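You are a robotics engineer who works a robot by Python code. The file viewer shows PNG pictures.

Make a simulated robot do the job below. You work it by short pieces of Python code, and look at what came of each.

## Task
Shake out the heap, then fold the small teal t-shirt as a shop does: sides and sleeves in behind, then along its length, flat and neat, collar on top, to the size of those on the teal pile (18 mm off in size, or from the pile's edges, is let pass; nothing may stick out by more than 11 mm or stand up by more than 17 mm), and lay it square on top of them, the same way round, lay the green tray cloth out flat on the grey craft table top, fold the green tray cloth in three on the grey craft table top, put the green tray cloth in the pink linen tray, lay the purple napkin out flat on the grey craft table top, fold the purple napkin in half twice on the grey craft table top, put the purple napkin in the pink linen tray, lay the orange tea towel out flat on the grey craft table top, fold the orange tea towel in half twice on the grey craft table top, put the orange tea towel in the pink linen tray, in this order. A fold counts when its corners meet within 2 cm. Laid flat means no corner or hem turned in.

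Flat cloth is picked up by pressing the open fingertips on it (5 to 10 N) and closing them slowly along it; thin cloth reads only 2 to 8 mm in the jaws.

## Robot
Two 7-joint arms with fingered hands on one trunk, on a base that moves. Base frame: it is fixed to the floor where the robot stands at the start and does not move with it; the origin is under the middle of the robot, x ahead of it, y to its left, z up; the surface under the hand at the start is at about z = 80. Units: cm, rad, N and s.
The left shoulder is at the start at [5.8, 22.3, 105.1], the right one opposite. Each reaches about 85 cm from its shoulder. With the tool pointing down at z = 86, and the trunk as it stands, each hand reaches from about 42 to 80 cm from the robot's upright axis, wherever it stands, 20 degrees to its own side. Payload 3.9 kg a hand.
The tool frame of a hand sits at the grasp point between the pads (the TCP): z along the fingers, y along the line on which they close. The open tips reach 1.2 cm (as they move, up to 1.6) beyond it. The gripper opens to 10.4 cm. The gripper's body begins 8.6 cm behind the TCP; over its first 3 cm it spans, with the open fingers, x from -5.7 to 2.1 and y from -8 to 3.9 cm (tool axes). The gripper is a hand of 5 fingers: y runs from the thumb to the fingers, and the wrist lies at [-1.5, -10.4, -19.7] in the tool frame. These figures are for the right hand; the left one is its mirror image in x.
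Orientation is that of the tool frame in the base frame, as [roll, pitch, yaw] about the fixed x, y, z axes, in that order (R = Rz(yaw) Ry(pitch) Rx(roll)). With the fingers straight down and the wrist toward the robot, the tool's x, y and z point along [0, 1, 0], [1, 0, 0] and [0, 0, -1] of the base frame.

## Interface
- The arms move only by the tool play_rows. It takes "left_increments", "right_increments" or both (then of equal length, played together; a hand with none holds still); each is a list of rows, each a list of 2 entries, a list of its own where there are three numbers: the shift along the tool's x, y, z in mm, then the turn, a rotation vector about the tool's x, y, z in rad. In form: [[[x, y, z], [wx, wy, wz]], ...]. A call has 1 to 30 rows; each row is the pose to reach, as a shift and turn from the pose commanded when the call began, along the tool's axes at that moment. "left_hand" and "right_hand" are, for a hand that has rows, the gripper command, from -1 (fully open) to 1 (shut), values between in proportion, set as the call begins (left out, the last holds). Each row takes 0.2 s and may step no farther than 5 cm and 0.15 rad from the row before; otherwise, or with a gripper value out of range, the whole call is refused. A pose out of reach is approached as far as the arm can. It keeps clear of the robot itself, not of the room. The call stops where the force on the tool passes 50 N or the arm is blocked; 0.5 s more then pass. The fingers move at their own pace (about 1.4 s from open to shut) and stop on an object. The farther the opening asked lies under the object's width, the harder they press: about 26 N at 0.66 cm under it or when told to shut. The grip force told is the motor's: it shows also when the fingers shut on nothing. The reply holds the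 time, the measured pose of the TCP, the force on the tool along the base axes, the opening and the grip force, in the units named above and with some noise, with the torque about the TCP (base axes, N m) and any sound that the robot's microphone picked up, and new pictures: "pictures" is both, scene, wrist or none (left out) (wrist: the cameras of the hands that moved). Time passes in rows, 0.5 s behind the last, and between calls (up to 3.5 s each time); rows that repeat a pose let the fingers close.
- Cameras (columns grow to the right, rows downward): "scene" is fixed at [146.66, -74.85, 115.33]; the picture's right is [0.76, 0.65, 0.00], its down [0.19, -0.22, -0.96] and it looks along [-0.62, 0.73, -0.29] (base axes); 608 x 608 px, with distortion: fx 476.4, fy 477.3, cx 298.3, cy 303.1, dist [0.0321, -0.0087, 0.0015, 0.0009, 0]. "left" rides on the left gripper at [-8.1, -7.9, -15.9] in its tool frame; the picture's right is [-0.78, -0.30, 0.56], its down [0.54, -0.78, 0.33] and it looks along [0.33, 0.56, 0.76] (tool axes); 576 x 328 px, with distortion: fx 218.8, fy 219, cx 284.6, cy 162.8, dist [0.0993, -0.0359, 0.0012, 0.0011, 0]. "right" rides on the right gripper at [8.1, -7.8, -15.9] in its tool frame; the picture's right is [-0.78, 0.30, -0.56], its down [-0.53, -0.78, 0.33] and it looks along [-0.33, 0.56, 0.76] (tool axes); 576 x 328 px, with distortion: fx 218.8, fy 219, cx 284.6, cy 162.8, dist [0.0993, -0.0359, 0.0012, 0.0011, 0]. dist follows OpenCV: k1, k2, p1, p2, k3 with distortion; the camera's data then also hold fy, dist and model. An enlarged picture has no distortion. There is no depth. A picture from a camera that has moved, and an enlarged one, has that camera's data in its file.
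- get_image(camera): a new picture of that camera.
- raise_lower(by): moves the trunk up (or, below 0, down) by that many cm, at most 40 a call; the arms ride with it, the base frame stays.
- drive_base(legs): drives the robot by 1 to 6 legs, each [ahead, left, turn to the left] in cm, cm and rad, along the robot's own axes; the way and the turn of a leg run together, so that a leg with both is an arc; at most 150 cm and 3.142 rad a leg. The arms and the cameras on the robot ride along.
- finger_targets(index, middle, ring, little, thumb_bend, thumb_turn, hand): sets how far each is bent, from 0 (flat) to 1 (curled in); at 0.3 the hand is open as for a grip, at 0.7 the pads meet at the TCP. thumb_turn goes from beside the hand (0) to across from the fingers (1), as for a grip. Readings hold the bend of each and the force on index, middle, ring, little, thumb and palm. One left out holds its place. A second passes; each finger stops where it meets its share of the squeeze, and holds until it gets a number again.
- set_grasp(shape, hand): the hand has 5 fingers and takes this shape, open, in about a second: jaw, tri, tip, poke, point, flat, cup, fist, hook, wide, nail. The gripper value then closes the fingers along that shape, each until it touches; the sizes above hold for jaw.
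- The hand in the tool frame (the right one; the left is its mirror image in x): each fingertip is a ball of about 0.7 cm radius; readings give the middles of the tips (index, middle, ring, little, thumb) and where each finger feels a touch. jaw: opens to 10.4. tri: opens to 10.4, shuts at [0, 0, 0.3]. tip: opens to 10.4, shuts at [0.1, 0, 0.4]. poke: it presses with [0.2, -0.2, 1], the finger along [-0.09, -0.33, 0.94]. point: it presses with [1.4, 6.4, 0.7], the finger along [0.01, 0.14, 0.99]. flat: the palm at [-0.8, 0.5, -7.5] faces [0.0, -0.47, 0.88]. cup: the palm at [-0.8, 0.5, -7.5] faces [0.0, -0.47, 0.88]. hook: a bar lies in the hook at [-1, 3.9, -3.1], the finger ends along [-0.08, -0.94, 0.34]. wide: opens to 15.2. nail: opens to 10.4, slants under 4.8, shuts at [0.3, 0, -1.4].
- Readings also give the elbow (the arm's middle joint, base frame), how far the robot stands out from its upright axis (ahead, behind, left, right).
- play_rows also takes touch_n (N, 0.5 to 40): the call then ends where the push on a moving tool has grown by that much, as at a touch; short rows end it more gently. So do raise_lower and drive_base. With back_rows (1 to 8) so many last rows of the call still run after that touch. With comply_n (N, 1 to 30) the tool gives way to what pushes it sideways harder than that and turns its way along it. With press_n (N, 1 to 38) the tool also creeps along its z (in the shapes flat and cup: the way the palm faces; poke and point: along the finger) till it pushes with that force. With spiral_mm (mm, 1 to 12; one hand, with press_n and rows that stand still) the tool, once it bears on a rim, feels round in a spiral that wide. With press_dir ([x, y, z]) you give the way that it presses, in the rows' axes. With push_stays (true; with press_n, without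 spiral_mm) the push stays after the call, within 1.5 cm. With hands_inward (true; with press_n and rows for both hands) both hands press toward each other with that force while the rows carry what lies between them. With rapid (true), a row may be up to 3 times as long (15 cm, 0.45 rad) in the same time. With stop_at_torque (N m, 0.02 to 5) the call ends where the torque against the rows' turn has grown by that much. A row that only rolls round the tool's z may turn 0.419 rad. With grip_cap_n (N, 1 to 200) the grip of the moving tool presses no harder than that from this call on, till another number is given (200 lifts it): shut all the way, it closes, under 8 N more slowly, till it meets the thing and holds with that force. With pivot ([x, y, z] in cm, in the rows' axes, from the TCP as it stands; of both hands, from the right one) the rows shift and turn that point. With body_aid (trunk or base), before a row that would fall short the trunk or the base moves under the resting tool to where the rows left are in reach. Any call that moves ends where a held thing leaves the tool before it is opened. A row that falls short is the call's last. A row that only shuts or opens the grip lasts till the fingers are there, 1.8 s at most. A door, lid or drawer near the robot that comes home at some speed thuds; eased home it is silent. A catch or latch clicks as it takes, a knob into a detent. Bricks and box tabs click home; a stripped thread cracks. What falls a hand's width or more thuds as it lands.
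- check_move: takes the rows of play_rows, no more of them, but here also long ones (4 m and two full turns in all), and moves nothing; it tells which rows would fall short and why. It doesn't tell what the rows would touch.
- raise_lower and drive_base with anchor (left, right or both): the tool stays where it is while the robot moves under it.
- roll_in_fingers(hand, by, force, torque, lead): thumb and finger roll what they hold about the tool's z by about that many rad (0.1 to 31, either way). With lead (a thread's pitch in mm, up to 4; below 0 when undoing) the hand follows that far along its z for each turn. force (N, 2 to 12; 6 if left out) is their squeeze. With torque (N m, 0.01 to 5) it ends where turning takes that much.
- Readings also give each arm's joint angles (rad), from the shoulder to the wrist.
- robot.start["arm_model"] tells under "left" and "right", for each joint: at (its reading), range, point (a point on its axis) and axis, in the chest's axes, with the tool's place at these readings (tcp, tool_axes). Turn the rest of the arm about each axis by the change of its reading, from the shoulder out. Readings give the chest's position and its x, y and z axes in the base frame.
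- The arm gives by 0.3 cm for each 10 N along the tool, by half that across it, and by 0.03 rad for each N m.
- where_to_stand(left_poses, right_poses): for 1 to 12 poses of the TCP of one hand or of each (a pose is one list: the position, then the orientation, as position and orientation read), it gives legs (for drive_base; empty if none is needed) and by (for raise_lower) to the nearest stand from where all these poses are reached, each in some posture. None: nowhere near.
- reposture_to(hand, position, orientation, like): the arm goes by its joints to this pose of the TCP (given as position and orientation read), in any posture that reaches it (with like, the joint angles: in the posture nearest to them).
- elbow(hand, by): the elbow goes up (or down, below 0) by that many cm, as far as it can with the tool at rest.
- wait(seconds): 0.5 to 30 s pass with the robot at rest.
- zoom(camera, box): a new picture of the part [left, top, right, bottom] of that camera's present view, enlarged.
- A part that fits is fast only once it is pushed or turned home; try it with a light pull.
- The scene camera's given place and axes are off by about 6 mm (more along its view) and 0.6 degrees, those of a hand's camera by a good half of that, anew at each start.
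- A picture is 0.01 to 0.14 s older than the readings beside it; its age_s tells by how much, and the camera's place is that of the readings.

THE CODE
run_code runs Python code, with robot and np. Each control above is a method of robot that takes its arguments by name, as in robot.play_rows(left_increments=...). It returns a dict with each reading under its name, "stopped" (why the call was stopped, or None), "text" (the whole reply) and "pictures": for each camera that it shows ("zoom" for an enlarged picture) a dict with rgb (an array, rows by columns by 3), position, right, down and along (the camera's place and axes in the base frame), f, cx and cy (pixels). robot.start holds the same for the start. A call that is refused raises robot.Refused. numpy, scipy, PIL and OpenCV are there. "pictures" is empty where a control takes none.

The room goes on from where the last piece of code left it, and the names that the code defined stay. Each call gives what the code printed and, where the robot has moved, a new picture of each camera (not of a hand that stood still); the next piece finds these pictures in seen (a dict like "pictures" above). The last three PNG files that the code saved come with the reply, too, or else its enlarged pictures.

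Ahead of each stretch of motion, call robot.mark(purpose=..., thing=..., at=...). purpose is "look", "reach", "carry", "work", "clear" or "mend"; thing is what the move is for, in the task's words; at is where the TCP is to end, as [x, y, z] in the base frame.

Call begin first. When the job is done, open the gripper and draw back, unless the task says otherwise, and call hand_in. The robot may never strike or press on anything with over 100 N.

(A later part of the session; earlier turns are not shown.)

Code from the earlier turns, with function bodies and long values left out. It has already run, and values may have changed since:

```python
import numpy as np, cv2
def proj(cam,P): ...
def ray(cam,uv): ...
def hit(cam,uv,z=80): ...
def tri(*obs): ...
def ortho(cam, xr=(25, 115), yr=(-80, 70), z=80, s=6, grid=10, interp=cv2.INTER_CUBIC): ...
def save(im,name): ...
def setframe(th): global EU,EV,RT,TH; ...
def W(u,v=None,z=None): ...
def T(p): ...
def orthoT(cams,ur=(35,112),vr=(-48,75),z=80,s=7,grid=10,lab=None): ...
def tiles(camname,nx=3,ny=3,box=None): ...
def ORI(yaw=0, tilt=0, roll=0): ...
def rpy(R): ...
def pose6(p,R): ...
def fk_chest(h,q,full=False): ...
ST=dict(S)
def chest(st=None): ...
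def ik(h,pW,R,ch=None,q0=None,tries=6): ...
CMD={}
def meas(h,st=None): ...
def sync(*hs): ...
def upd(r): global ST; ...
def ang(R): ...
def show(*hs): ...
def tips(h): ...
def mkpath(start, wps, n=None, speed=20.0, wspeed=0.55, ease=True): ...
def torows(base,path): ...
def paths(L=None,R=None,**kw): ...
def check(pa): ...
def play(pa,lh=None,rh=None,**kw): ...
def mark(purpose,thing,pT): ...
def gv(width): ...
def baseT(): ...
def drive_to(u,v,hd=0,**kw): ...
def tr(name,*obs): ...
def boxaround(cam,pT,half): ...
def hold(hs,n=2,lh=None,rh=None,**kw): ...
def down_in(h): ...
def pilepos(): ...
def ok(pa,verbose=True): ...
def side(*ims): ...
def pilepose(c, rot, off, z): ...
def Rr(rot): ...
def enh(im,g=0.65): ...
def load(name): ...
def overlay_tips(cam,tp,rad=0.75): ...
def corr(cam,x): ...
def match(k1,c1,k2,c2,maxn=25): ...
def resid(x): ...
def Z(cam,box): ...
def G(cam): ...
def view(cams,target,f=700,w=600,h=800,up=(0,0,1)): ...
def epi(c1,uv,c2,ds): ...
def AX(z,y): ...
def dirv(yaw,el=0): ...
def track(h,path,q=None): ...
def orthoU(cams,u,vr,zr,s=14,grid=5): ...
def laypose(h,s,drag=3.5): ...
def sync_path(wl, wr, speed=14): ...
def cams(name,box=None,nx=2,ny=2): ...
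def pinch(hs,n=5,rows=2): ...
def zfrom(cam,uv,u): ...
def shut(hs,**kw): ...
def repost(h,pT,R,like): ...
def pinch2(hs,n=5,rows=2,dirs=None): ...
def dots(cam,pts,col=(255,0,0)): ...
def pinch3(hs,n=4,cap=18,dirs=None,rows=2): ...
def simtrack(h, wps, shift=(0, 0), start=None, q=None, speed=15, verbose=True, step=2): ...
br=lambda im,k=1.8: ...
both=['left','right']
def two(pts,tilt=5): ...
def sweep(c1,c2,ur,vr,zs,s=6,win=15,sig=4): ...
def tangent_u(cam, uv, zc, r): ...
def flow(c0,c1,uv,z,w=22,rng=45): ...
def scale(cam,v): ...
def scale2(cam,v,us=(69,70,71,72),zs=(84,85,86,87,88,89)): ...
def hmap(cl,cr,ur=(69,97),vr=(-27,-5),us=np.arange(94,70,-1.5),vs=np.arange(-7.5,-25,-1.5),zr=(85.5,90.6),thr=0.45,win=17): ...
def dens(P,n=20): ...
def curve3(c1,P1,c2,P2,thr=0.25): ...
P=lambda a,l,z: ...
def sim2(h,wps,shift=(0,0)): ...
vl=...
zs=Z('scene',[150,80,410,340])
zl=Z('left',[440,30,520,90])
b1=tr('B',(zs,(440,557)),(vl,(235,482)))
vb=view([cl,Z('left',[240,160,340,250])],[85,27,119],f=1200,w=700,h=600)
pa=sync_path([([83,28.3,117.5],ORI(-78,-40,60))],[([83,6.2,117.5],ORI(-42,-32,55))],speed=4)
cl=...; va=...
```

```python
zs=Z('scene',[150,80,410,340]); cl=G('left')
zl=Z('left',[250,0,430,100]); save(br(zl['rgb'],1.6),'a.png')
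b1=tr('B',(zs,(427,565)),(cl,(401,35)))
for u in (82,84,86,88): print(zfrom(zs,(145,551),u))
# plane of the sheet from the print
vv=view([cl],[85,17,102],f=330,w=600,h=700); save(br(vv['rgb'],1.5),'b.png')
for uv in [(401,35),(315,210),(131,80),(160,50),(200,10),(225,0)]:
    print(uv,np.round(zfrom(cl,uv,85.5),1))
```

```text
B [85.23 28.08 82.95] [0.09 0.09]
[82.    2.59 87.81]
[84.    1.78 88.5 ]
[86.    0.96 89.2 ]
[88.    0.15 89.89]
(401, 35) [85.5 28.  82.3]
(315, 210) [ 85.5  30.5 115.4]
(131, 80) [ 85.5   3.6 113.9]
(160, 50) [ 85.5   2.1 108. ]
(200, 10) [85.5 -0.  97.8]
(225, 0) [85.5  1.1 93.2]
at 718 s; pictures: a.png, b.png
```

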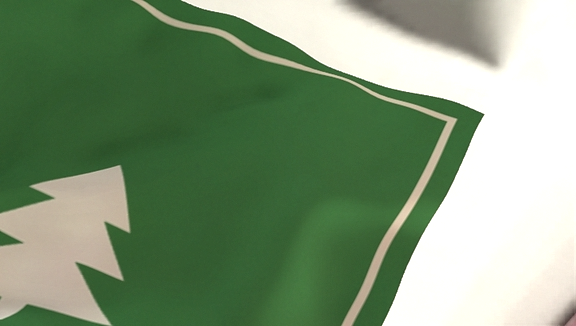

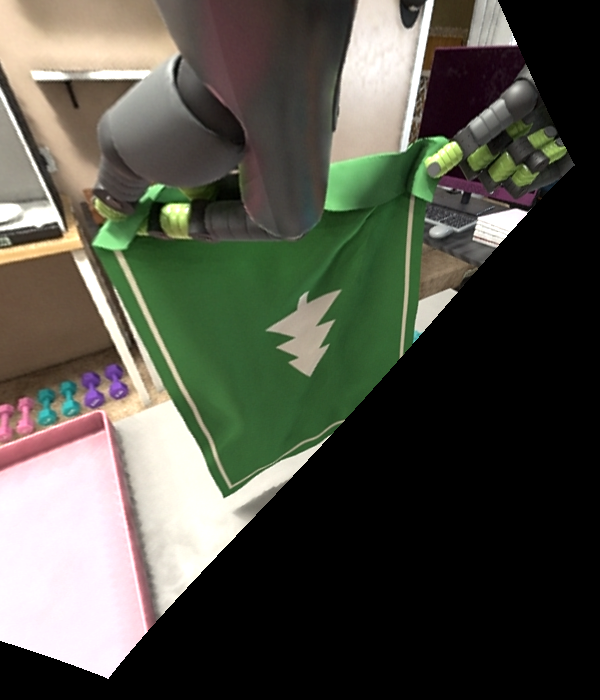

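```python
wl=[([80.5,28.6,113.5],ORI(-78,-45,60)),([71,28.9,104],ORI(-78,-52,60)),([60,29,93.3],ORI(-80,-55,55)),([53.5,29,88],ORI(-84,-55,50)),([50,29,86.5],ORI(-86,-55,48))]
wr=[([79.5,6.0,110.8],ORI(-36,-38,55)),([69.5,5.8,101.7],ORI(-22,-50,55)),([59,5.7,92.3],ORI(-12,-56,55)),([53,5.7,87.8],ORI(-6,-60,55)),([50,5.7,86.5],ORI(-4,-62,55))]
pa=sync_path(wl,wr,speed=16); print(len(pa['left']))
for h in both:
    t=track(h,pa[h]); print(h,max(x[0] for x in t),t[-1][1],np.round(t[-1][2]))
if ok(pa):
    mark('work','green tray cloth',wl[-1][0]); r=play(pa); show()
    save(Z('scene',[130,220,390,400])['rgb'],'a.png')
```

```text
17
left 0.0 [ 1.93  0.38 -1.82  2.36  1.06 -1.71 -0.14] [ 46.  50. 111.]
right 0.0 [ 1.17  1.05 -1.01  1.97  1.9  -1.25  1.61] [ 31. -32.  96.]
OK
L T [49.9  29.09 86.42] ytr [-85.7 -55.   48.2] F [ 0.2 -1.8  0. ] w 0.0 gf 17.7 ff [0.0, 0.1, 0.1, 0.1, 0.0, 0.0] q [ 1.97  0.38 -1.82  2.38  1.08 -1.7  -0.13]
R T [50.    5.77 86.61] ytr [ -3.4 -61.8  55.6] F [0.9 1.8 0.3] w 0.02 gf 18.5 ff [0.0, 0.0, 0.1, 0.0, 0.1, 0.0] q [ 1.2   1.05 -1.03  1.98  1.91 -1.24  1.62]
  t 722.5 stopped None
at 723 s; pictures: scene, right, left, a.png
```

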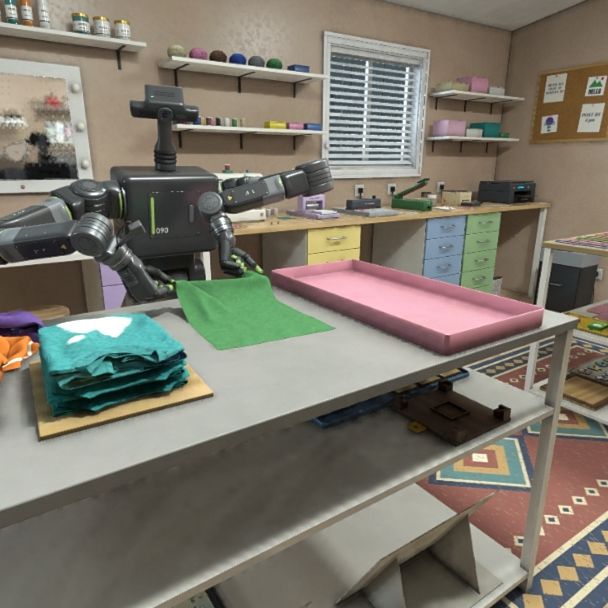

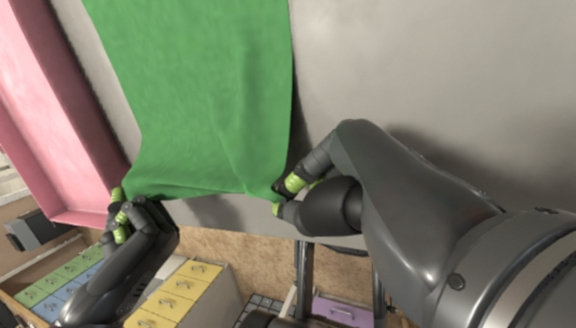

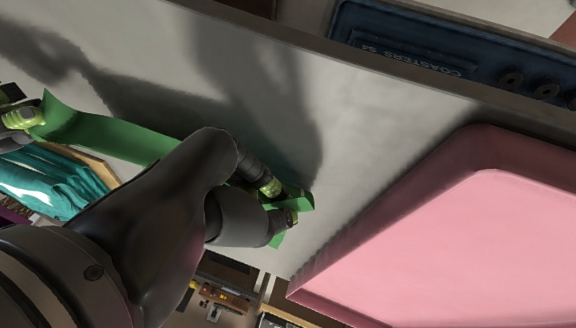

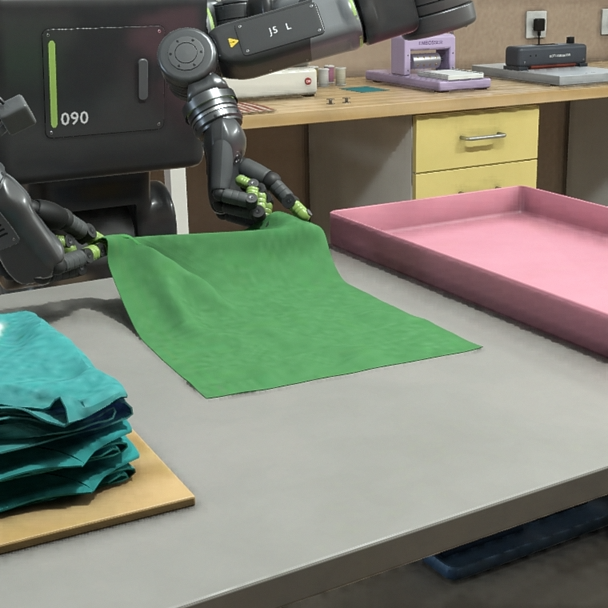

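```python
cl=G('left'); cr=G('right')
va=view([cl]+tiles('left',2,1,[0,60,340,260]),[50,17,85],f=520,w=800,h=500); save(br(va['rgb'],1.7),'a.png')
vb=view([cr]+tiles('right',2,1,[100,120,340,260]),[50,15,86],f=520,w=800,h=500,up=(1,0,0)); save(br(vb['rgb'],1.2),'b.png')
zs=Z('scene',[130,220,390,400])
for uv in [(207,397),(482,348)]: print(np.round(T(hit(zs,uv,80.2)),1))
print(T(np.array(cl['position'])),T(np.array(cr['position'])))
```

```text
[80.4  4.3 80.2]
[82.9 31.  80.2]
[32.15 28.5  95.25] [ 59.48  -3.45 100.8 ]
at 723 s; pictures: a.png, b.png
```

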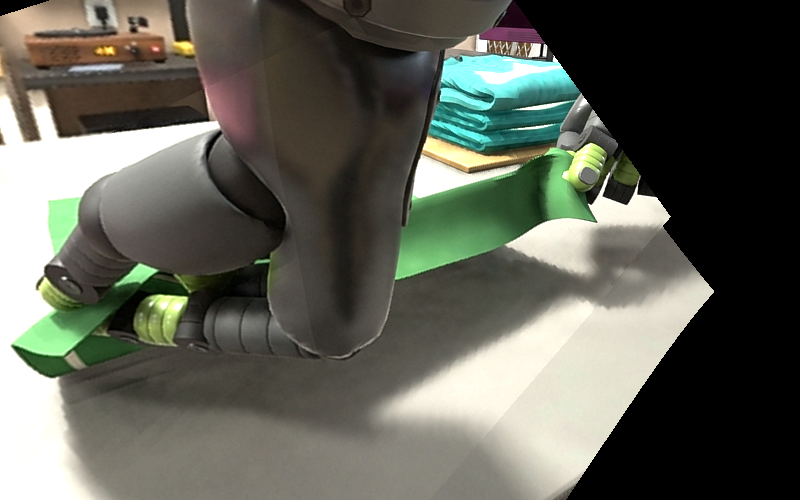

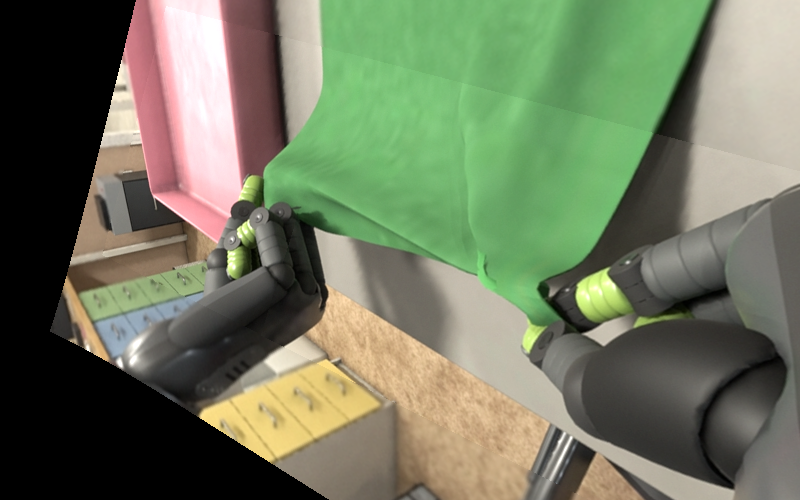

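```python
sil=[(300,218),(330,230),(380,243),(430,257),(475,273),(490,290),(520,310),(530,325)]
print('edge');curve3(va,[(398,280),(450,262),(500,243),(545,220),(595,222)],vb,sil,thr=0.6)
print('ridge');curve3(va,[(415,200),(470,183),(510,170)],vb,[(275,190),(330,205),(400,225),(470,245),(520,270),(540,285)],thr=0.6)
print(tips('left'),tips('right'))
for u in (48,49,50,51,52): print(np.round(zfrom(va,(450,262),u),1),np.round(zfrom(va,(595,222),u),1))
```

```text
edge
(398, 280) [[48.9, 17.8, 84.2]]
(450, 262) [[49.2, 14.7, 84.1]]
(500, 243) [[49.3, 11.4, 84.2]]
(545, 220) [[49.1, 8.6, 84.9]]
(595, 222) []
ridge
(415, 200) [[51.5, 15.1, 86.5]]
(470, 183) [[51.9, 11.4, 86.6]]
(510, 170) [[52.0, 8.5, 86.8]]
[[50.12 29.22 85.85]
 [46.39 25.08 89.19]
 [47.1  24.03 90.3 ]
 [47.62 23.26 91.18]
 [50.13 29.6  86.92]] [[50.05  6.23 86.38]
 [51.9   0.38 88.13]
 [50.82 -1.05 87.79]
 [50.06 -2.09 87.55]
 [49.49  5.91 86.81]]
[48.  15.7 84.9] [48.   6.  84.6]
[49.  14.9 84.2] [49.   4.5 83.9]
[50.  14.1 83.6] [50.   3.1 83.2]
[51.  13.3 82.9] [51.   1.7 82.6]
[52.  12.5 82.3] [52.   0.3 81.9]
at 723 s; pictures: none, as the robot has not moved
```

```python
pa=sync_path([([48.5,29.0,85.8],ORI(-86,-55,46)),([48.5,28.9,84.2],ORI(-86,-53,44))],[([49.6,5.7,86.0],ORI(-4,-62,55)),([49.8,5.8,85.0],ORI(-4,-60,53))],speed=5)
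if ok(pa):
    mark('work','green tray cloth',[48.5,28.9,84.2]); r=play(pa,touch_n=6); show()
    wl=[([48.2,29.3,84.3],ORI(-86,-52,43)),([45.8,32.0,84.9],ORI(-86,-45,34)),([45,33,89],ORI(-75,-32,22))]
    wr=[([49.6,5.4,85.1],ORI(-4,-59,52)),([47.8,2.0,85.6],ORI(-4,-52,47)),([46.5,1.5,89],ORI(-3,-38,36))]
    pb=sync_path(wl,wr,speed=8)
    if ok(pb) and not r['stopped']:
        mark('clear','green tray cloth',wl[-1][0])
        hold(both,1,lh=gv(2.6),rh=gv(2.6)); r=play(pb); show()
    save(Z('scene',[130,220,390,400])['rgb'],'a.png')
```

```text
OK
L T [48.42 28.8  84.18] ytr [-85.5 -53.1  44.5] F [1.1 0.2 0.6] w 0.0 gf 17.8 ff [0.0, 0.0, 0.0, 0.1, 0.0, 0.0] q [ 1.91  0.36 -1.83  2.38  1.06 -1.71 -0.03]
R T [49.71  5.71 85.07] ytr [ -3.7 -60.   53.5] F [ 0.3 -0.7  0.3] w 0.02 gf 17.9 ff [0.1, 0.0, 0.0, 0.1, 0.1, 0.0] q [ 1.18  1.05 -1.04  1.98  1.87 -1.23  1.58]
  t 724.4 stopped None
OK
L T [45.01 33.07 89.24] ytr [-74.8 -31.7  22.1] F [-0.4 -0.1  0.2] w 2.69 gf 0.1 ff [0.2, 0.0, 0.0, 0.1, 0.1, 0.0] q [ 1.97  0.76 -1.54  2.41  1.48 -1.56  0.13]
R T [46.44  1.48 88.89] ytr [ -3.1 -38.1  36.1] F [-0.4  0.4  0.2] w 2.81 gf 0.1 ff [0.1, 0.0, 0.0, 0.0, 0.0, 0.0] q [ 1.3   1.18 -0.96  2.21  1.74 -1.36  1.42]
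  t 727.9 stopped None
at 728 s; pictures: scene, right, left, a.png
```

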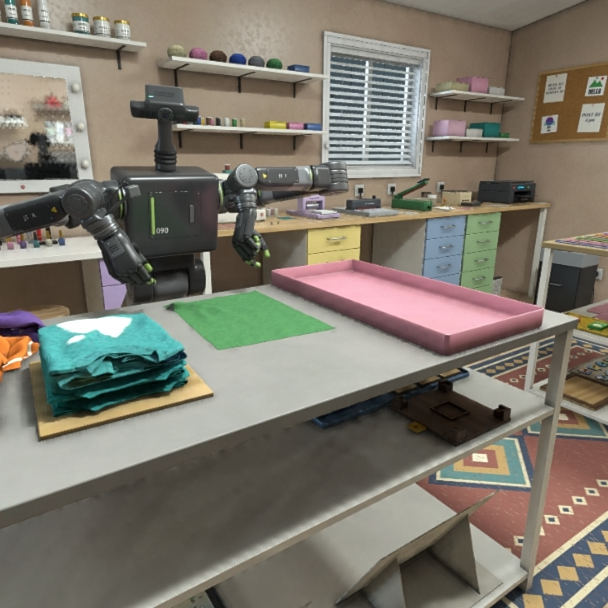

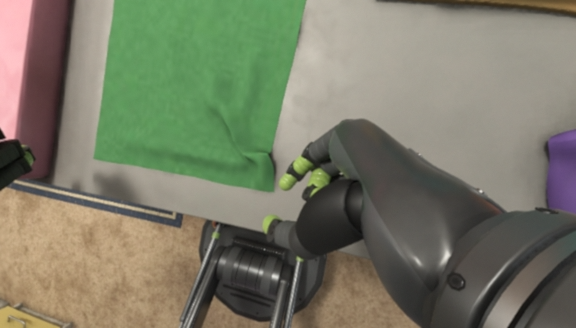

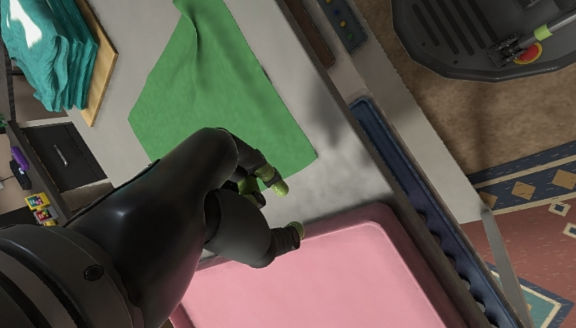

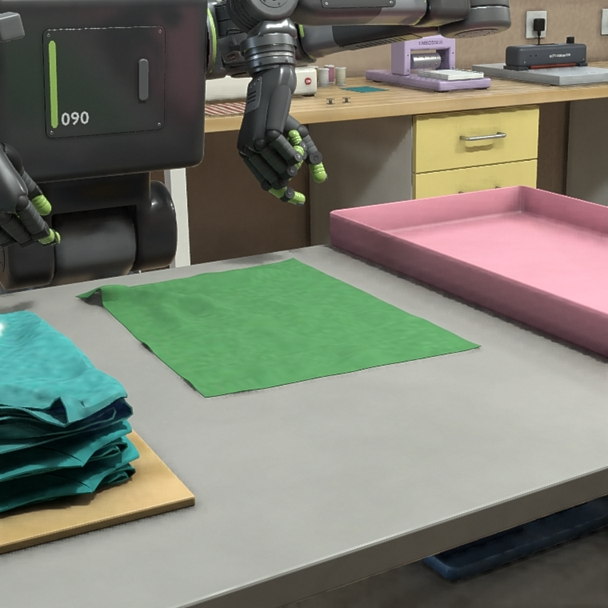

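```python
cr=[G('right')]+tiles('right',2,1,[80,0,330,220]); cl=[G('left')]+tiles('left',2,1,[110,0,330,200]); cs=cams('scene',[150,270,350,360],1,1)
a=orthoT(cr,(40,88),(-5,38),80.2,s=12,grid=5); b=orthoT(cl,(40,88),(-5,38),80.2,s=12,grid=5); c=orthoT(cs,(40,88),(-5,38),80.2,s=12,grid=5)
save(side(a,br(b,1.3)),'a.png'); save(c,'b.png'); save(Z('scene',[155,280,215,325])['rgb'],'c.png')
```

```text
at 728 s; pictures: a.png, b.png, c.png
```

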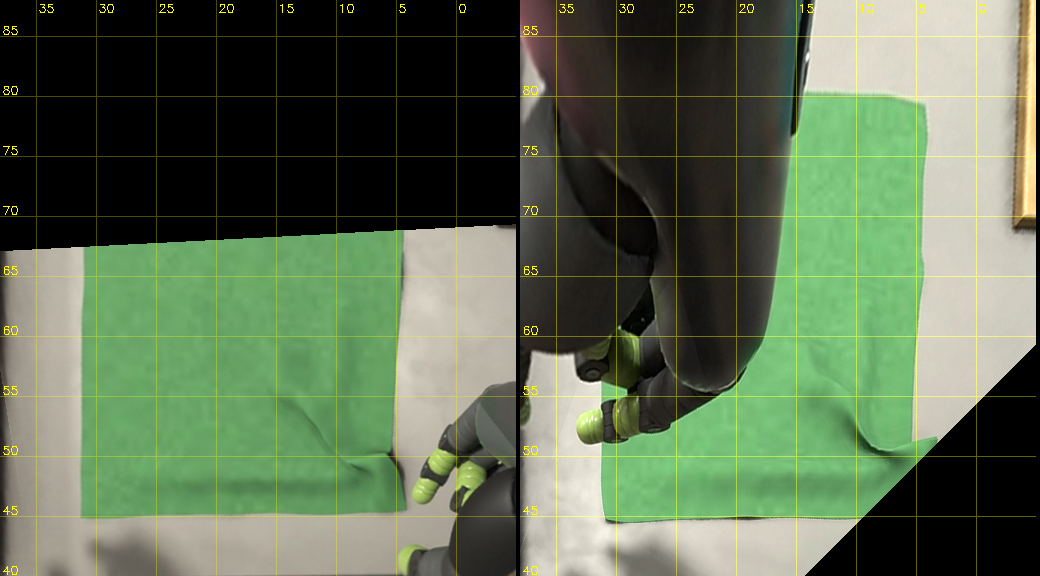

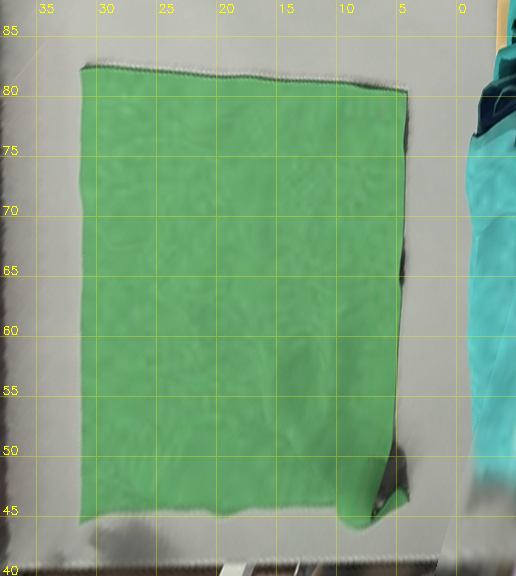

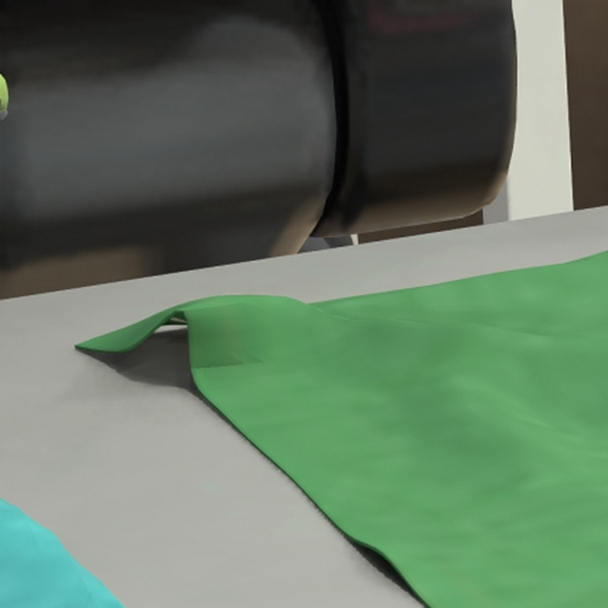

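```python
mark('work','green tray cloth',[43.6,5.8,81.3])
drive_to(4.5,17.6,0); show()
pa=paths(L=[([43,31,92],ORI(-40,-12,5)),([45.5,29,90],ORI(0,0,-10))],R=[([43.5,4,88],ORI(0,-18,20)),([46.0,6.2,84.5],ORI(0,-5,10)),([46.3,6.2,82.2],ORI(0,-5,10))],speed=14)
if ok(pa):
    r=play(pa,lh=gv(4),rh=gv(0.4)); show(); print(tips('right'))
    cr=[G('right')]+tiles('right',1,1,[150,100,350,260]); save(cr[-1]['rgb'],'a.png')
```

```text
base [ 4.43 17.44 -0.4 ] None
L T [40.08 33.22 89.01] ytr [-75.1 -31.9  22.1] F [0.  0.  0.1] w 2.69 gf 0.1 ff [0.1, 0.0, 0.1, 0.0, 0.0, 0.0] q [ 1.97  0.76 -1.55  2.41  1.48 -1.56  0.13]
R T [41.35  1.52 88.89] ytr [ -3.4 -38.1  36.2] F [0.5 0.2 0.8] w 2.8 gf 0.1 ff [0.0, 0.1, 0.1, 0.0, 0.0, 0.0] q [ 1.3   1.18 -0.96  2.21  1.74 -1.36  1.42]
  t 729.4 stopped None
OK
L T [45.54 28.93 90.22] ytr [  0.    0.  -10.1] F [-0.1 -0.1 -1. ] w 3.93 gf 0.0 ff [0.1, 0.0, 0.0, 0.0, 0.0, 0.1] q [ 1.84  0.89 -1.48  2.44  1.09 -1.47  1.63]
R T [46.25  6.18 82.22] ytr [ 0.3 -4.9 10.2] F [-0.6  0.6  0.2] w 0.24 gf 0.0 ff [0.1, 0.1, 0.1, 0.0, 0.0, 0.1] q [ 1.34  0.85 -1.23  2.36  0.87 -1.54  1.46]
  t 733.6 stopped None
[[47.14  6.36 81.77]
 [46.17  4.5  86.7 ]
 [45.95  2.69 87.35]
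 [45.94  1.51 87.69]
 [45.24  6.28 82.05]]
at 734 s; pictures: scene, right, left, a.png
```

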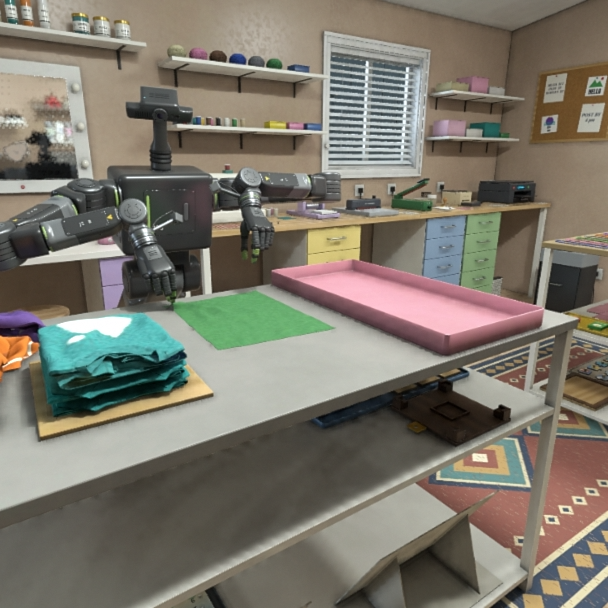

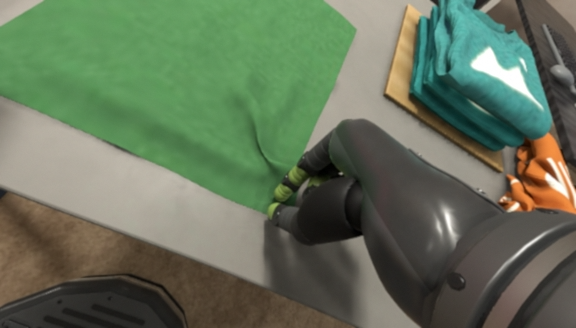

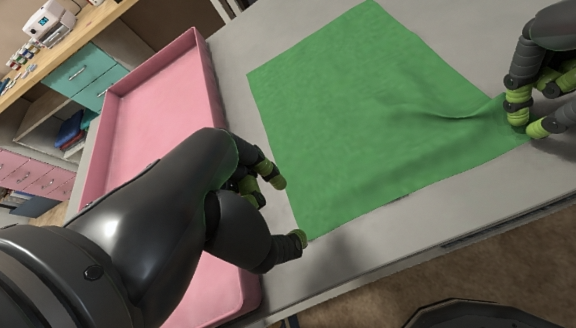

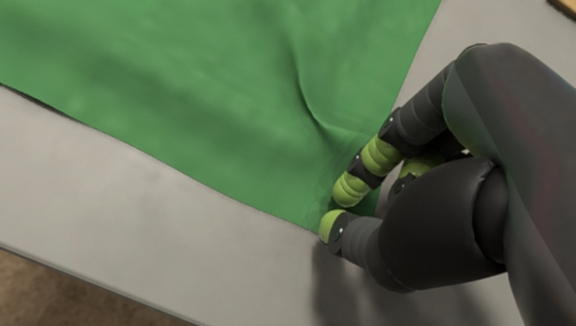

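```python
Rr=ORI(0,-5,10)
r=play(paths(R=[([45.8,6.1,81.4],Rr)],speed=3))
for i in range(3):
    r=hold(['right'],2,press_n=3,press_dir=down_in('right'))
    if ST['right_wrist_force'][2]>1.5: break
show('right')
p=T(CMD['right'][0])
r=play(paths(R=[(p+[-2.9,-0.5,0],Rr)],speed=3),press_n=3,press_dir=down_in('right')); show('right')
p=T(CMD['right'][0])
r=play(paths(R=[(p+[0,0,2],Rr),([43.5,6.2,87],ORI(0,0,10))],speed=10),rh=None); show('right')
cl=[G('left')]+tiles('left',2,1,[230,0,576,260]); cs=cams('scene',[150,270,350,360],1,1); cr=[G('right')]
a=orthoT(cr,(38,88),(-5,38),80.2,s=12,grid=5); b=orthoT(cl,(38,88),(-5,38),80.2,s=12,grid=5)
save(side(a,br(b,1.3)),'a.png'); save(Z('scene',[155,270,345,360])['rgb'],'c.png')
```

```text
R T [45.81  5.89 81.25] ytr [ 0.2 -4.8 10.1] F [ 0.5 -1.5  3.6] w 0.24 gf 0.0 ff [0.0, 0.0, 0.0, 0.0, 0.0, 0.1] q [ 1.31  0.86 -1.24  2.37  0.84 -1.52  1.47]
  t 735.6 stopped None
R T [42.84  5.4  81.32] ytr [ 0.1 -5.  10. ] F [ 1.3 -0.3  3.1] w 0.35 gf 0.0 ff [0.1, 0.0, 0.0, 0.0, 0.0, 0.0] q [ 1.29  0.89 -1.24  2.47  0.83 -1.57  1.52]
  t 737.4 stopped None
R T [43.46  6.21 86.96] ytr [-0.2 -0.3 10.1] F [0.2 0.9 0.6] w 0.52 gf 0.1 ff [0.0, 0.0, 0.1, 0.0, 0.0, 0.0] q [ 1.41  0.83 -1.15  2.51  0.91 -1.69  1.55]
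  t 738.7 stopped None
at 739 s; pictures: scene, right, a.png, c.png
```

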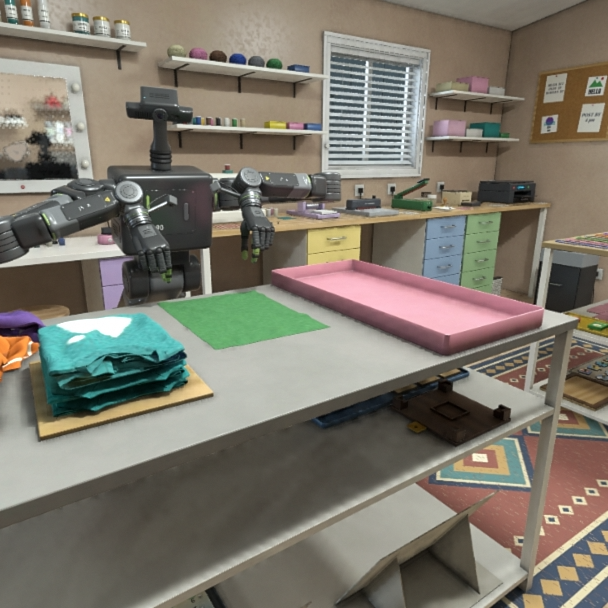

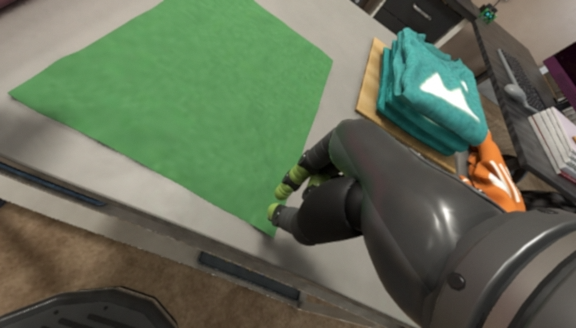

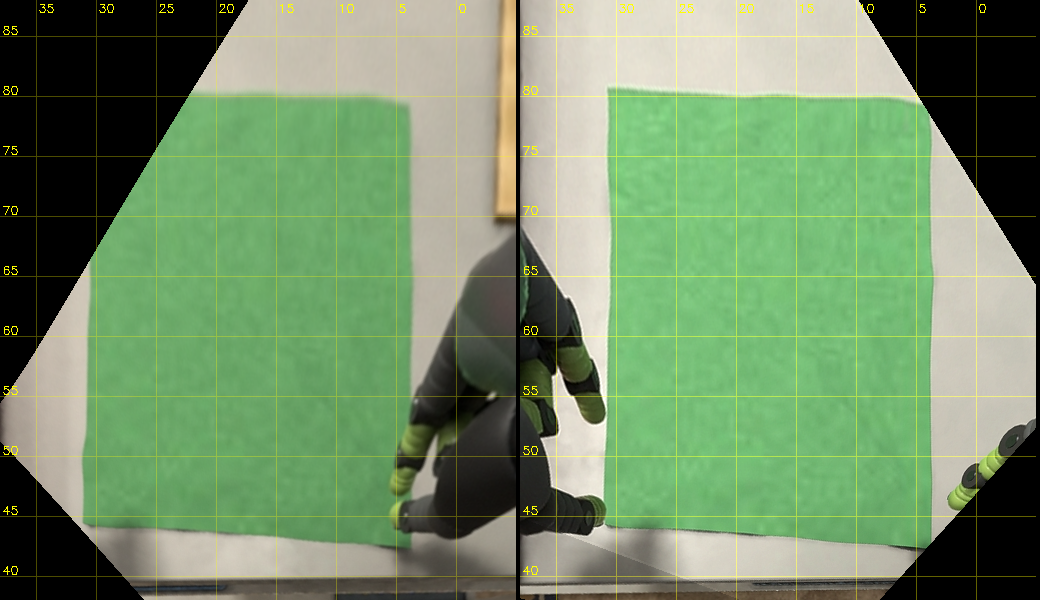

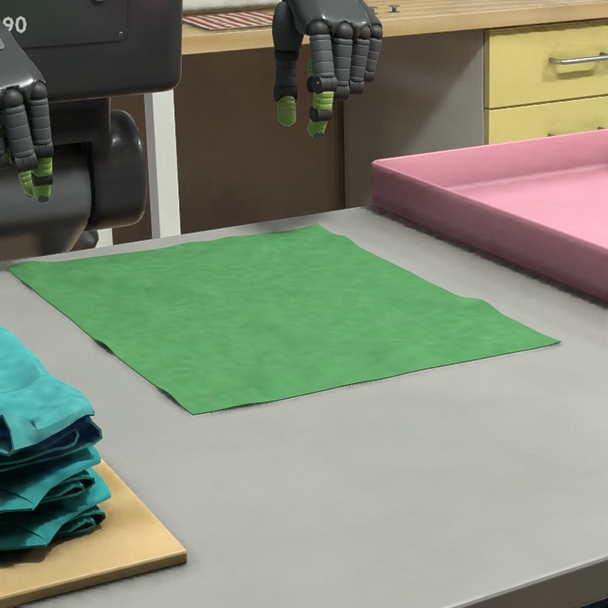

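```python
robot.wait(seconds=1.5)
RLp=ORI(0,1.5,-5); RRp=ORI(0,1.5,5)
pa=paths(L=[([45.8,29.0,84],RLp),([45.8,29.0,81.5],RLp)],R=[([44.1,5.8,84],RRp),([44.1,5.8,81.5],RRp)],speed=8)
if ok(pa):
    mark('reach','green tray cloth',[45.8,29,81.3]); r=play(pa,lh=gv(3.6),rh=gv(3.6)); show(); print(tips('left')[[0,4]],tips('right')[[0,4]])
    save(side(Z('left',[220,140,360,280])['rgb'],Z('right',[210,140,350,280])['rgb']),'a.png')
```

```text
OK
L T [45.56 29.07 81.46] ytr [-0.1  1.7 -5.3] F [ 0.2 -0.1 -0.5] w 3.22 gf 0.1 ff [0.1, 0.0, 0.1, 0.0, 0.1, 0.0] q [ 1.68  0.83 -1.67  2.44  0.75 -1.48  1.7 ]
R T [44.12  5.93 81.41] ytr [-0.2  1.3  4.9] F [ 1.1 -0.7  0.1] w 3.38 gf 0.1 ff [0.1, 0.1, 0.1, 0.1, 0.0, 0.0] q [ 1.33  0.81 -1.32  2.49  0.68 -1.68  1.54]
  t 742.1 stopped None
[[48.07 29.09 81.04]
 [42.98 29.05 81.11]] [[46.65  6.   81.08]
 [41.58  6.   81.03]]
at 742 s; pictures: scene, right, left, a.png
```

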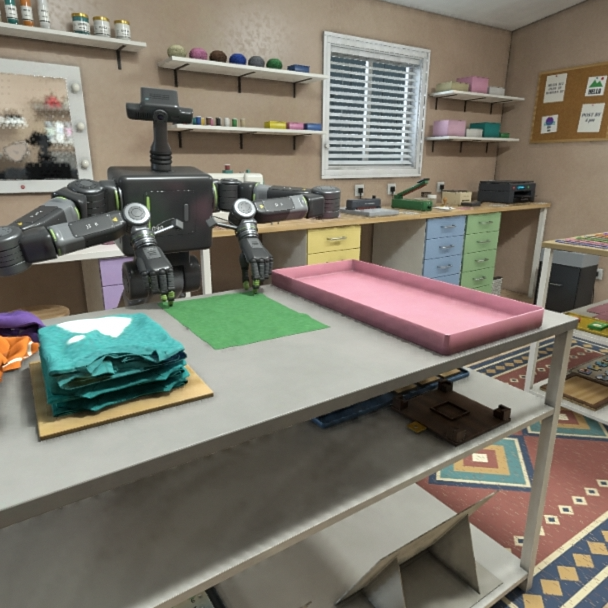

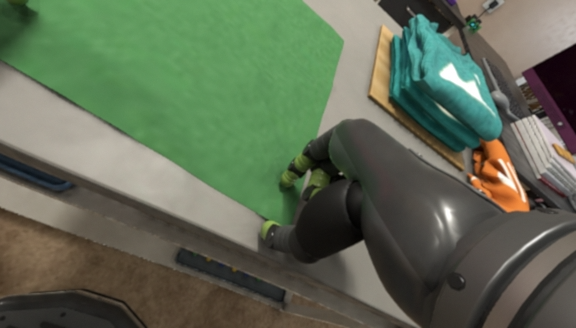

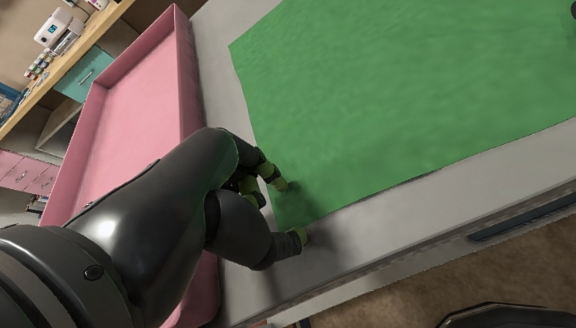

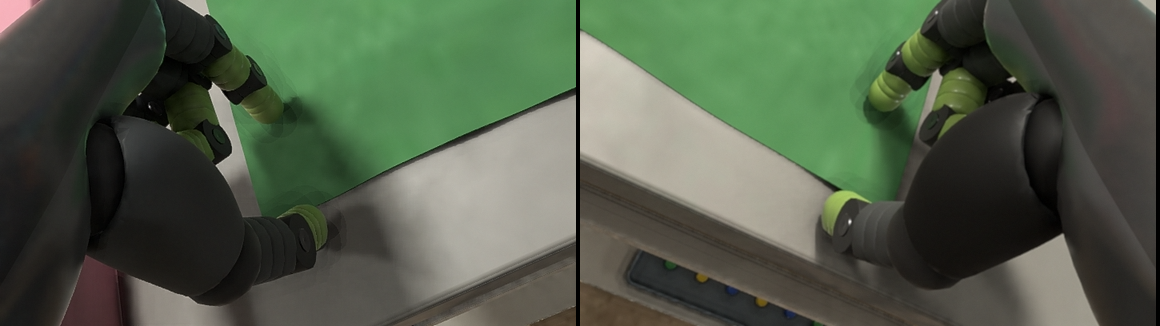

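```python
pinch3(both,n=5,cap=18)
save(side(Z('left',[220,140,360,280])['rgb'],Z('right',[210,140,350,280])['rgb']),'a.png')
pl=T(CMD['left'][0]); pr=T(CMD['right'][0])
mark('work','green tray cloth',pl+[3,0,4])
pa=paths(L=[(pl+[0.6,0,1.5],RLp),(pl+[2.5,0,4],ORI(0,-2,-5))],R=[(pr+[0.6,0,1.5],RRp),(pr+[2.5,0,4],ORI(0,-2,5))],speed=6)
r=play(pa); show()
save(side(Z('left',[220,140,360,280])['rgb'],Z('right',[210,140,350,280])['rgb']),'b.png'); save(Z('scene',[145,260,335,360])['rgb'],'c.png')
```

```text
L T [45.71 28.98 81.26] ytr [-0.1  1.7 -5.3] F [-0.7  0.6  3.2] w 3.28 gf 0.1 ff [0.0, 0.0, 0.0, 0.0, 3.0, 0.0] q [ 1.68  0.83 -1.67  2.44  0.74 -1.48  1.7 ]
R T [44.08  5.84 81.14] ytr [-0.2  1.3  4.9] F [ 0.4 -0.8  7.5] w 3.47 gf 0.1 ff [0.0, 0.1, 0.1, 0.0, 6.9, 0.0] q [ 1.33  0.81 -1.32  2.48  0.68 -1.68  1.54]
  t 743.0 stopped None
L T [45.76 28.94 81.21] ytr [-0.2  1.8 -5.3] F [ 0.6 -1.8  3.1] w 0.0 gf 18.2 ff [0.1, 0.1, 0.0, 0.0, 0.0, 0.0] q [ 1.67  0.83 -1.67  2.44  0.74 -1.48  1.7 ]
R T [44.02  5.84 81.18] ytr [-0.1  1.3  4.9] F [-1.1  0.5  3.6] w 0.01 gf 18.0 ff [0.0, 0.0, 0.0, 0.0, 0.1, 0.0] q [ 1.33  0.81 -1.31  2.48  0.67 -1.68  1.54]
  t 748.2 stopped None
L T [48.17 28.9  85.09] ytr [-0.  -2.3 -4.9] F [-0.1  0.5  0.6] w 0.0 gf 17.4 ff [0.2, 0.1, 0.1, 0.1, 0.0, 0.0] q [ 1.77  0.81 -1.57  2.31  0.99 -1.47  1.57]
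R T [46.39  5.63 85.22] ytr [-0.1 -1.7  4.9] F [-0.2  0.5 -0.3] w 0.01 gf 18.2 ff [0.0, 0.0, 0.1, 0.0, 0.0, 0.0] q [ 1.43  0.79 -1.2   2.38  0.9  -1.7   1.45]
  t 750.1 stopped None
at 751 s; pictures: scene, right, left, a.png, b.png, c.png
```

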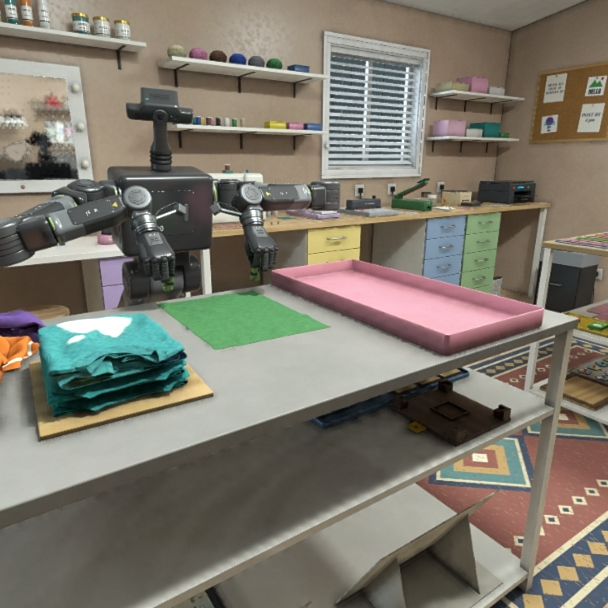

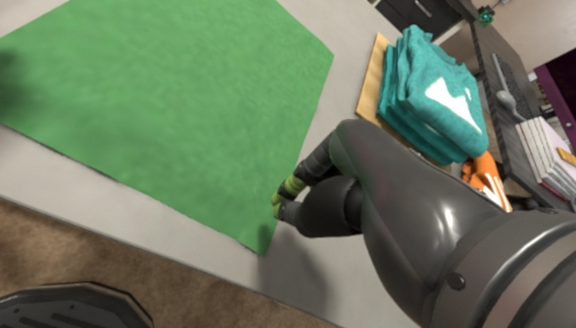

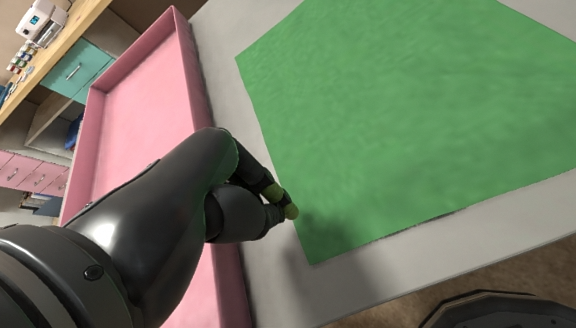

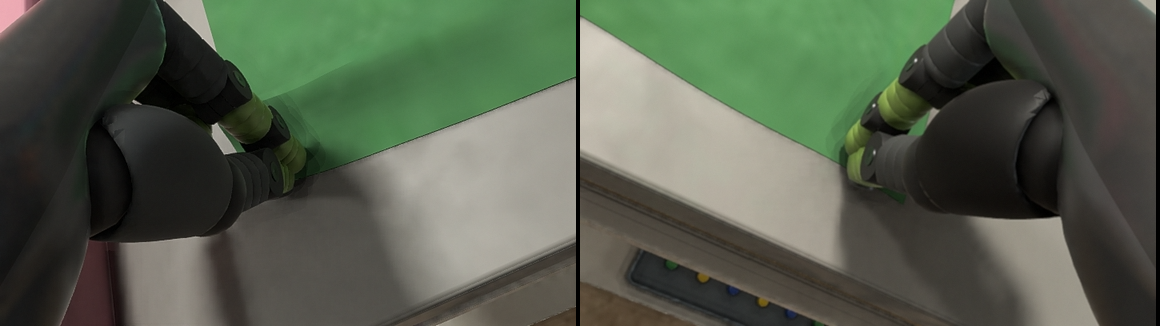

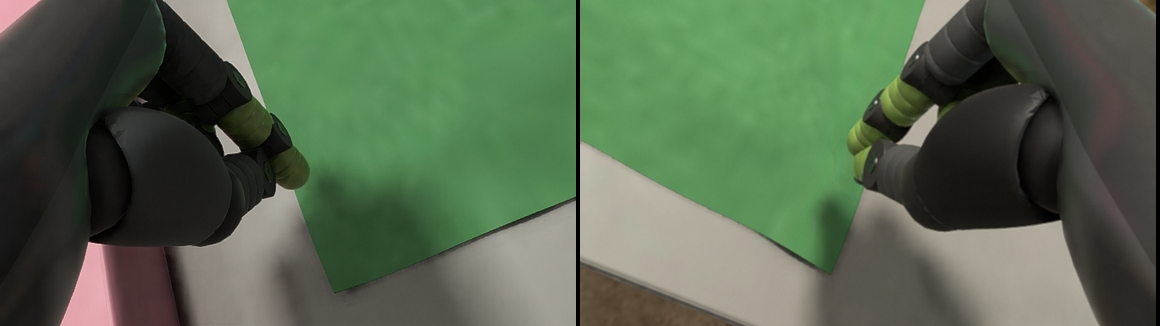

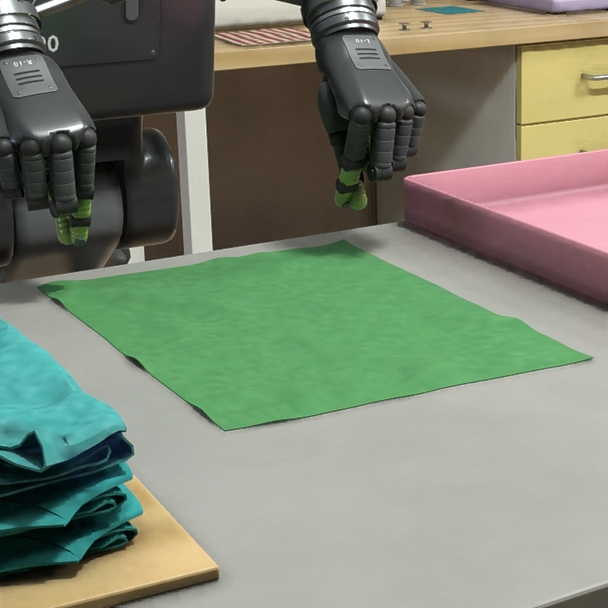

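```python
zl=Z('left',[220,140,360,280]); zr=Z('right',[210,140,350,280])
NL=T(hit(zl,(336,293),80.15)); NR=T(hit(zr,(252,272),80.15)); print(NL,NR)
RLp=ORI(0,-2.5,-5); RRp=ORI(0,-2.5,5)
tl=np.array([NL[0]-0.1+2.0,NL[1]-2,81.5]); trr=np.array([NR[0]+0.1+2.0,NR[1]+2,81.5])
pa=paths(L=[(tl+[0,0,2],RLp),(tl,RLp)],R=[(trr+[0,0,2],RRp),(trr,RRp)],speed=4)
if ok(pa):
    mark('mend','green tray cloth',tl); r=play(pa,lh=gv(4),rh=gv(4)); 
    for i in range(4):
        r=hold(both,2,press_n=7)
        if all(ST[h+'_wrist_force'][2]>4.5 for h in both): break
    show(); print(tips('left')[[0,4]],tips('right')[[0,4]])
    save(side(Z('left',[220,140,360,280])['rgb'],Z('right',[210,140,350,280])['rgb']),'a.png')
```

```text
[43.94 30.53 80.15] [43.    3.39 80.15]
OK
L T [45.87 28.58 81.29] ytr [ 0.2 -2.  -4.8] F [ 0.4  2.2 10.6] w 3.92 gf 0.1 ff [0.1, 0.0, 0.0, 0.0, 0.0, 0.0] q [ 1.69  0.8  -1.65  2.38  0.84 -1.48  1.67]
R T [45.31  5.34 81.24] ytr [-0.3 -1.9  5.1] F [ 0.  -1.6  8. ] w 3.98 gf 0.1 ff [0.0, 0.0, 0.0, 0.0, 0.0, 0.0] q [ 1.32  0.82 -1.26  2.41  0.76 -1.64  1.47]
  t 756.1 stopped None
[[48.47 28.49 80.84]
 [43.06 28.56 81.08]] [[47.91  5.34 80.76]
 [42.49  5.41 81.09]]
at 756 s; pictures: scene, right, left, a.png
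```

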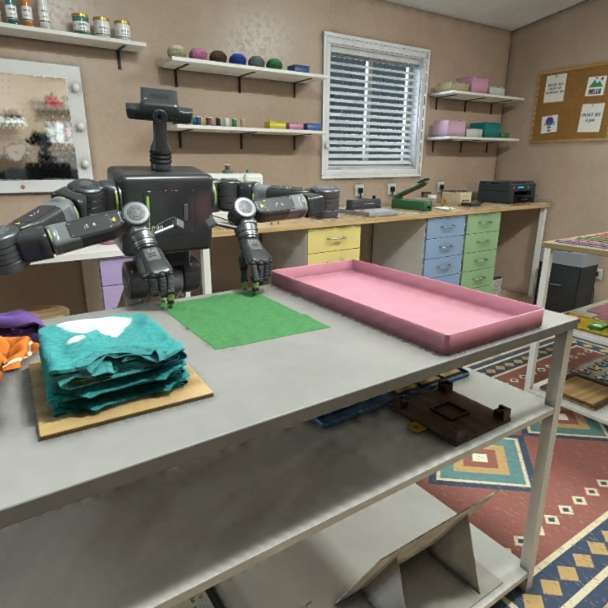

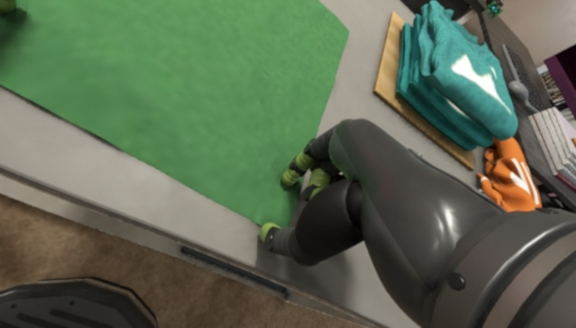

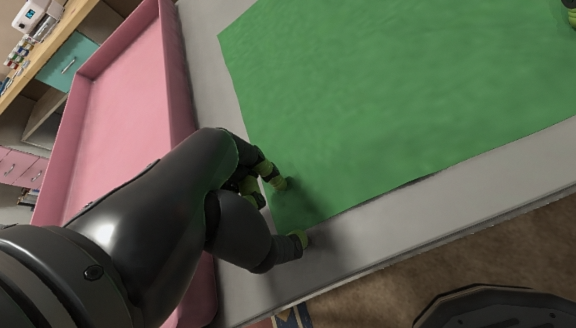

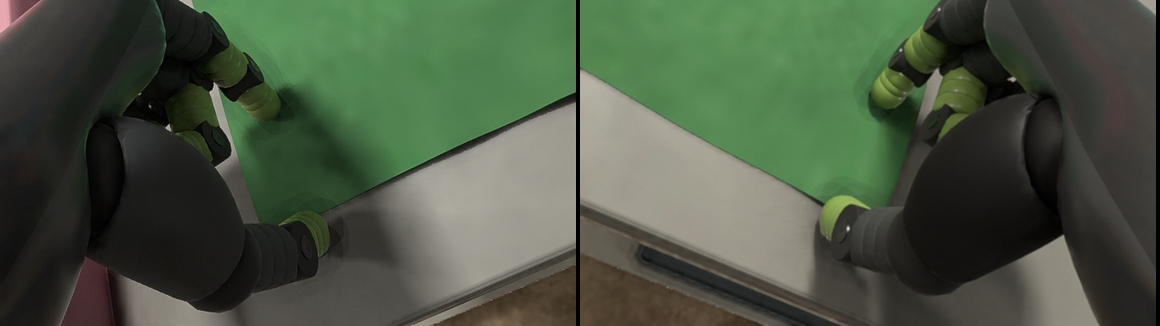

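```python
def level(hs,n,tilts,oris,want=(0.25,0.65)):
    # oris[h](tilt) -> R ; turn till the thumb bears its share
    for it in range(4):
        todo={}
        for h in hs:
            f=ST[h+'_finger forces'][4]/max(ST[h+'_wrist_force'][2],1)
            if f<want[0]: todo[h]=0.9 if f<0.05 else 0.4
            elif f>want[1]: todo[h]=-0.5
        if not todo: break
        for h in todo: tilts[h]+=todo[h]
        r=play({h:[(CMD[h][0],oris[h](tilts[h]))]*3 for h in hs},press_n=n)
        print({h:(round(tilts[h],1),ST[h+'_wrist_force'][2],ST[h+'_finger forces'][4]) for h in hs})
    return tilts
tilts={'left':-1.5,'right':-1.5}
oris={'left':lambda t:ORI(0,t,-5),'right':lambda t:ORI(0,t,5)}
level(both,8,tilts,oris); show(); print(tips('left')[[0,4]],tips('right')[[0,4]])
```

```text
{'left': (-0.6, 7.2, 0.0), 'right': (-0.6, 6.1, 0.0)}
{'left': (0.3, 8.1, 1.2), 'right': (0.3, 6.0, 0.0)}
{'left': (0.7, 8.4, 2.5), 'right': (1.2, 9.8, 8.2)}
{'left': (0.7, 7.1, 0.5), 'right': (0.7, 8.6, 7.9)}
L T [45.77 28.62 81.26] ytr [-0.2  0.9 -4.8] F [-0.7  0.9  7.1] w 3.88 gf 0.0 ff [0.0, 0.1, 0.0, 0.1, 0.5, 0.0] q [ 1.67  0.8  -1.66  2.41  0.76 -1.49  1.7 ]
R T [44.98  5.31 81.13] ytr [0.1 0.2 4.7] F [-0.3 -0.3  8.6] w 4.19 gf 0.0 ff [0.0, 0.0, 0.0, 0.0, 7.9, 0.0] q [ 1.31  0.83 -1.28  2.44  0.7  -1.65  1.48]
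  t 760.1 stopped None
[[48.46 28.48 80.83]
 [42.95 28.49 80.94]] [[47.7   5.3  80.85]
 [42.17  5.36 80.87]]
at 760 s; pictures: scene
```

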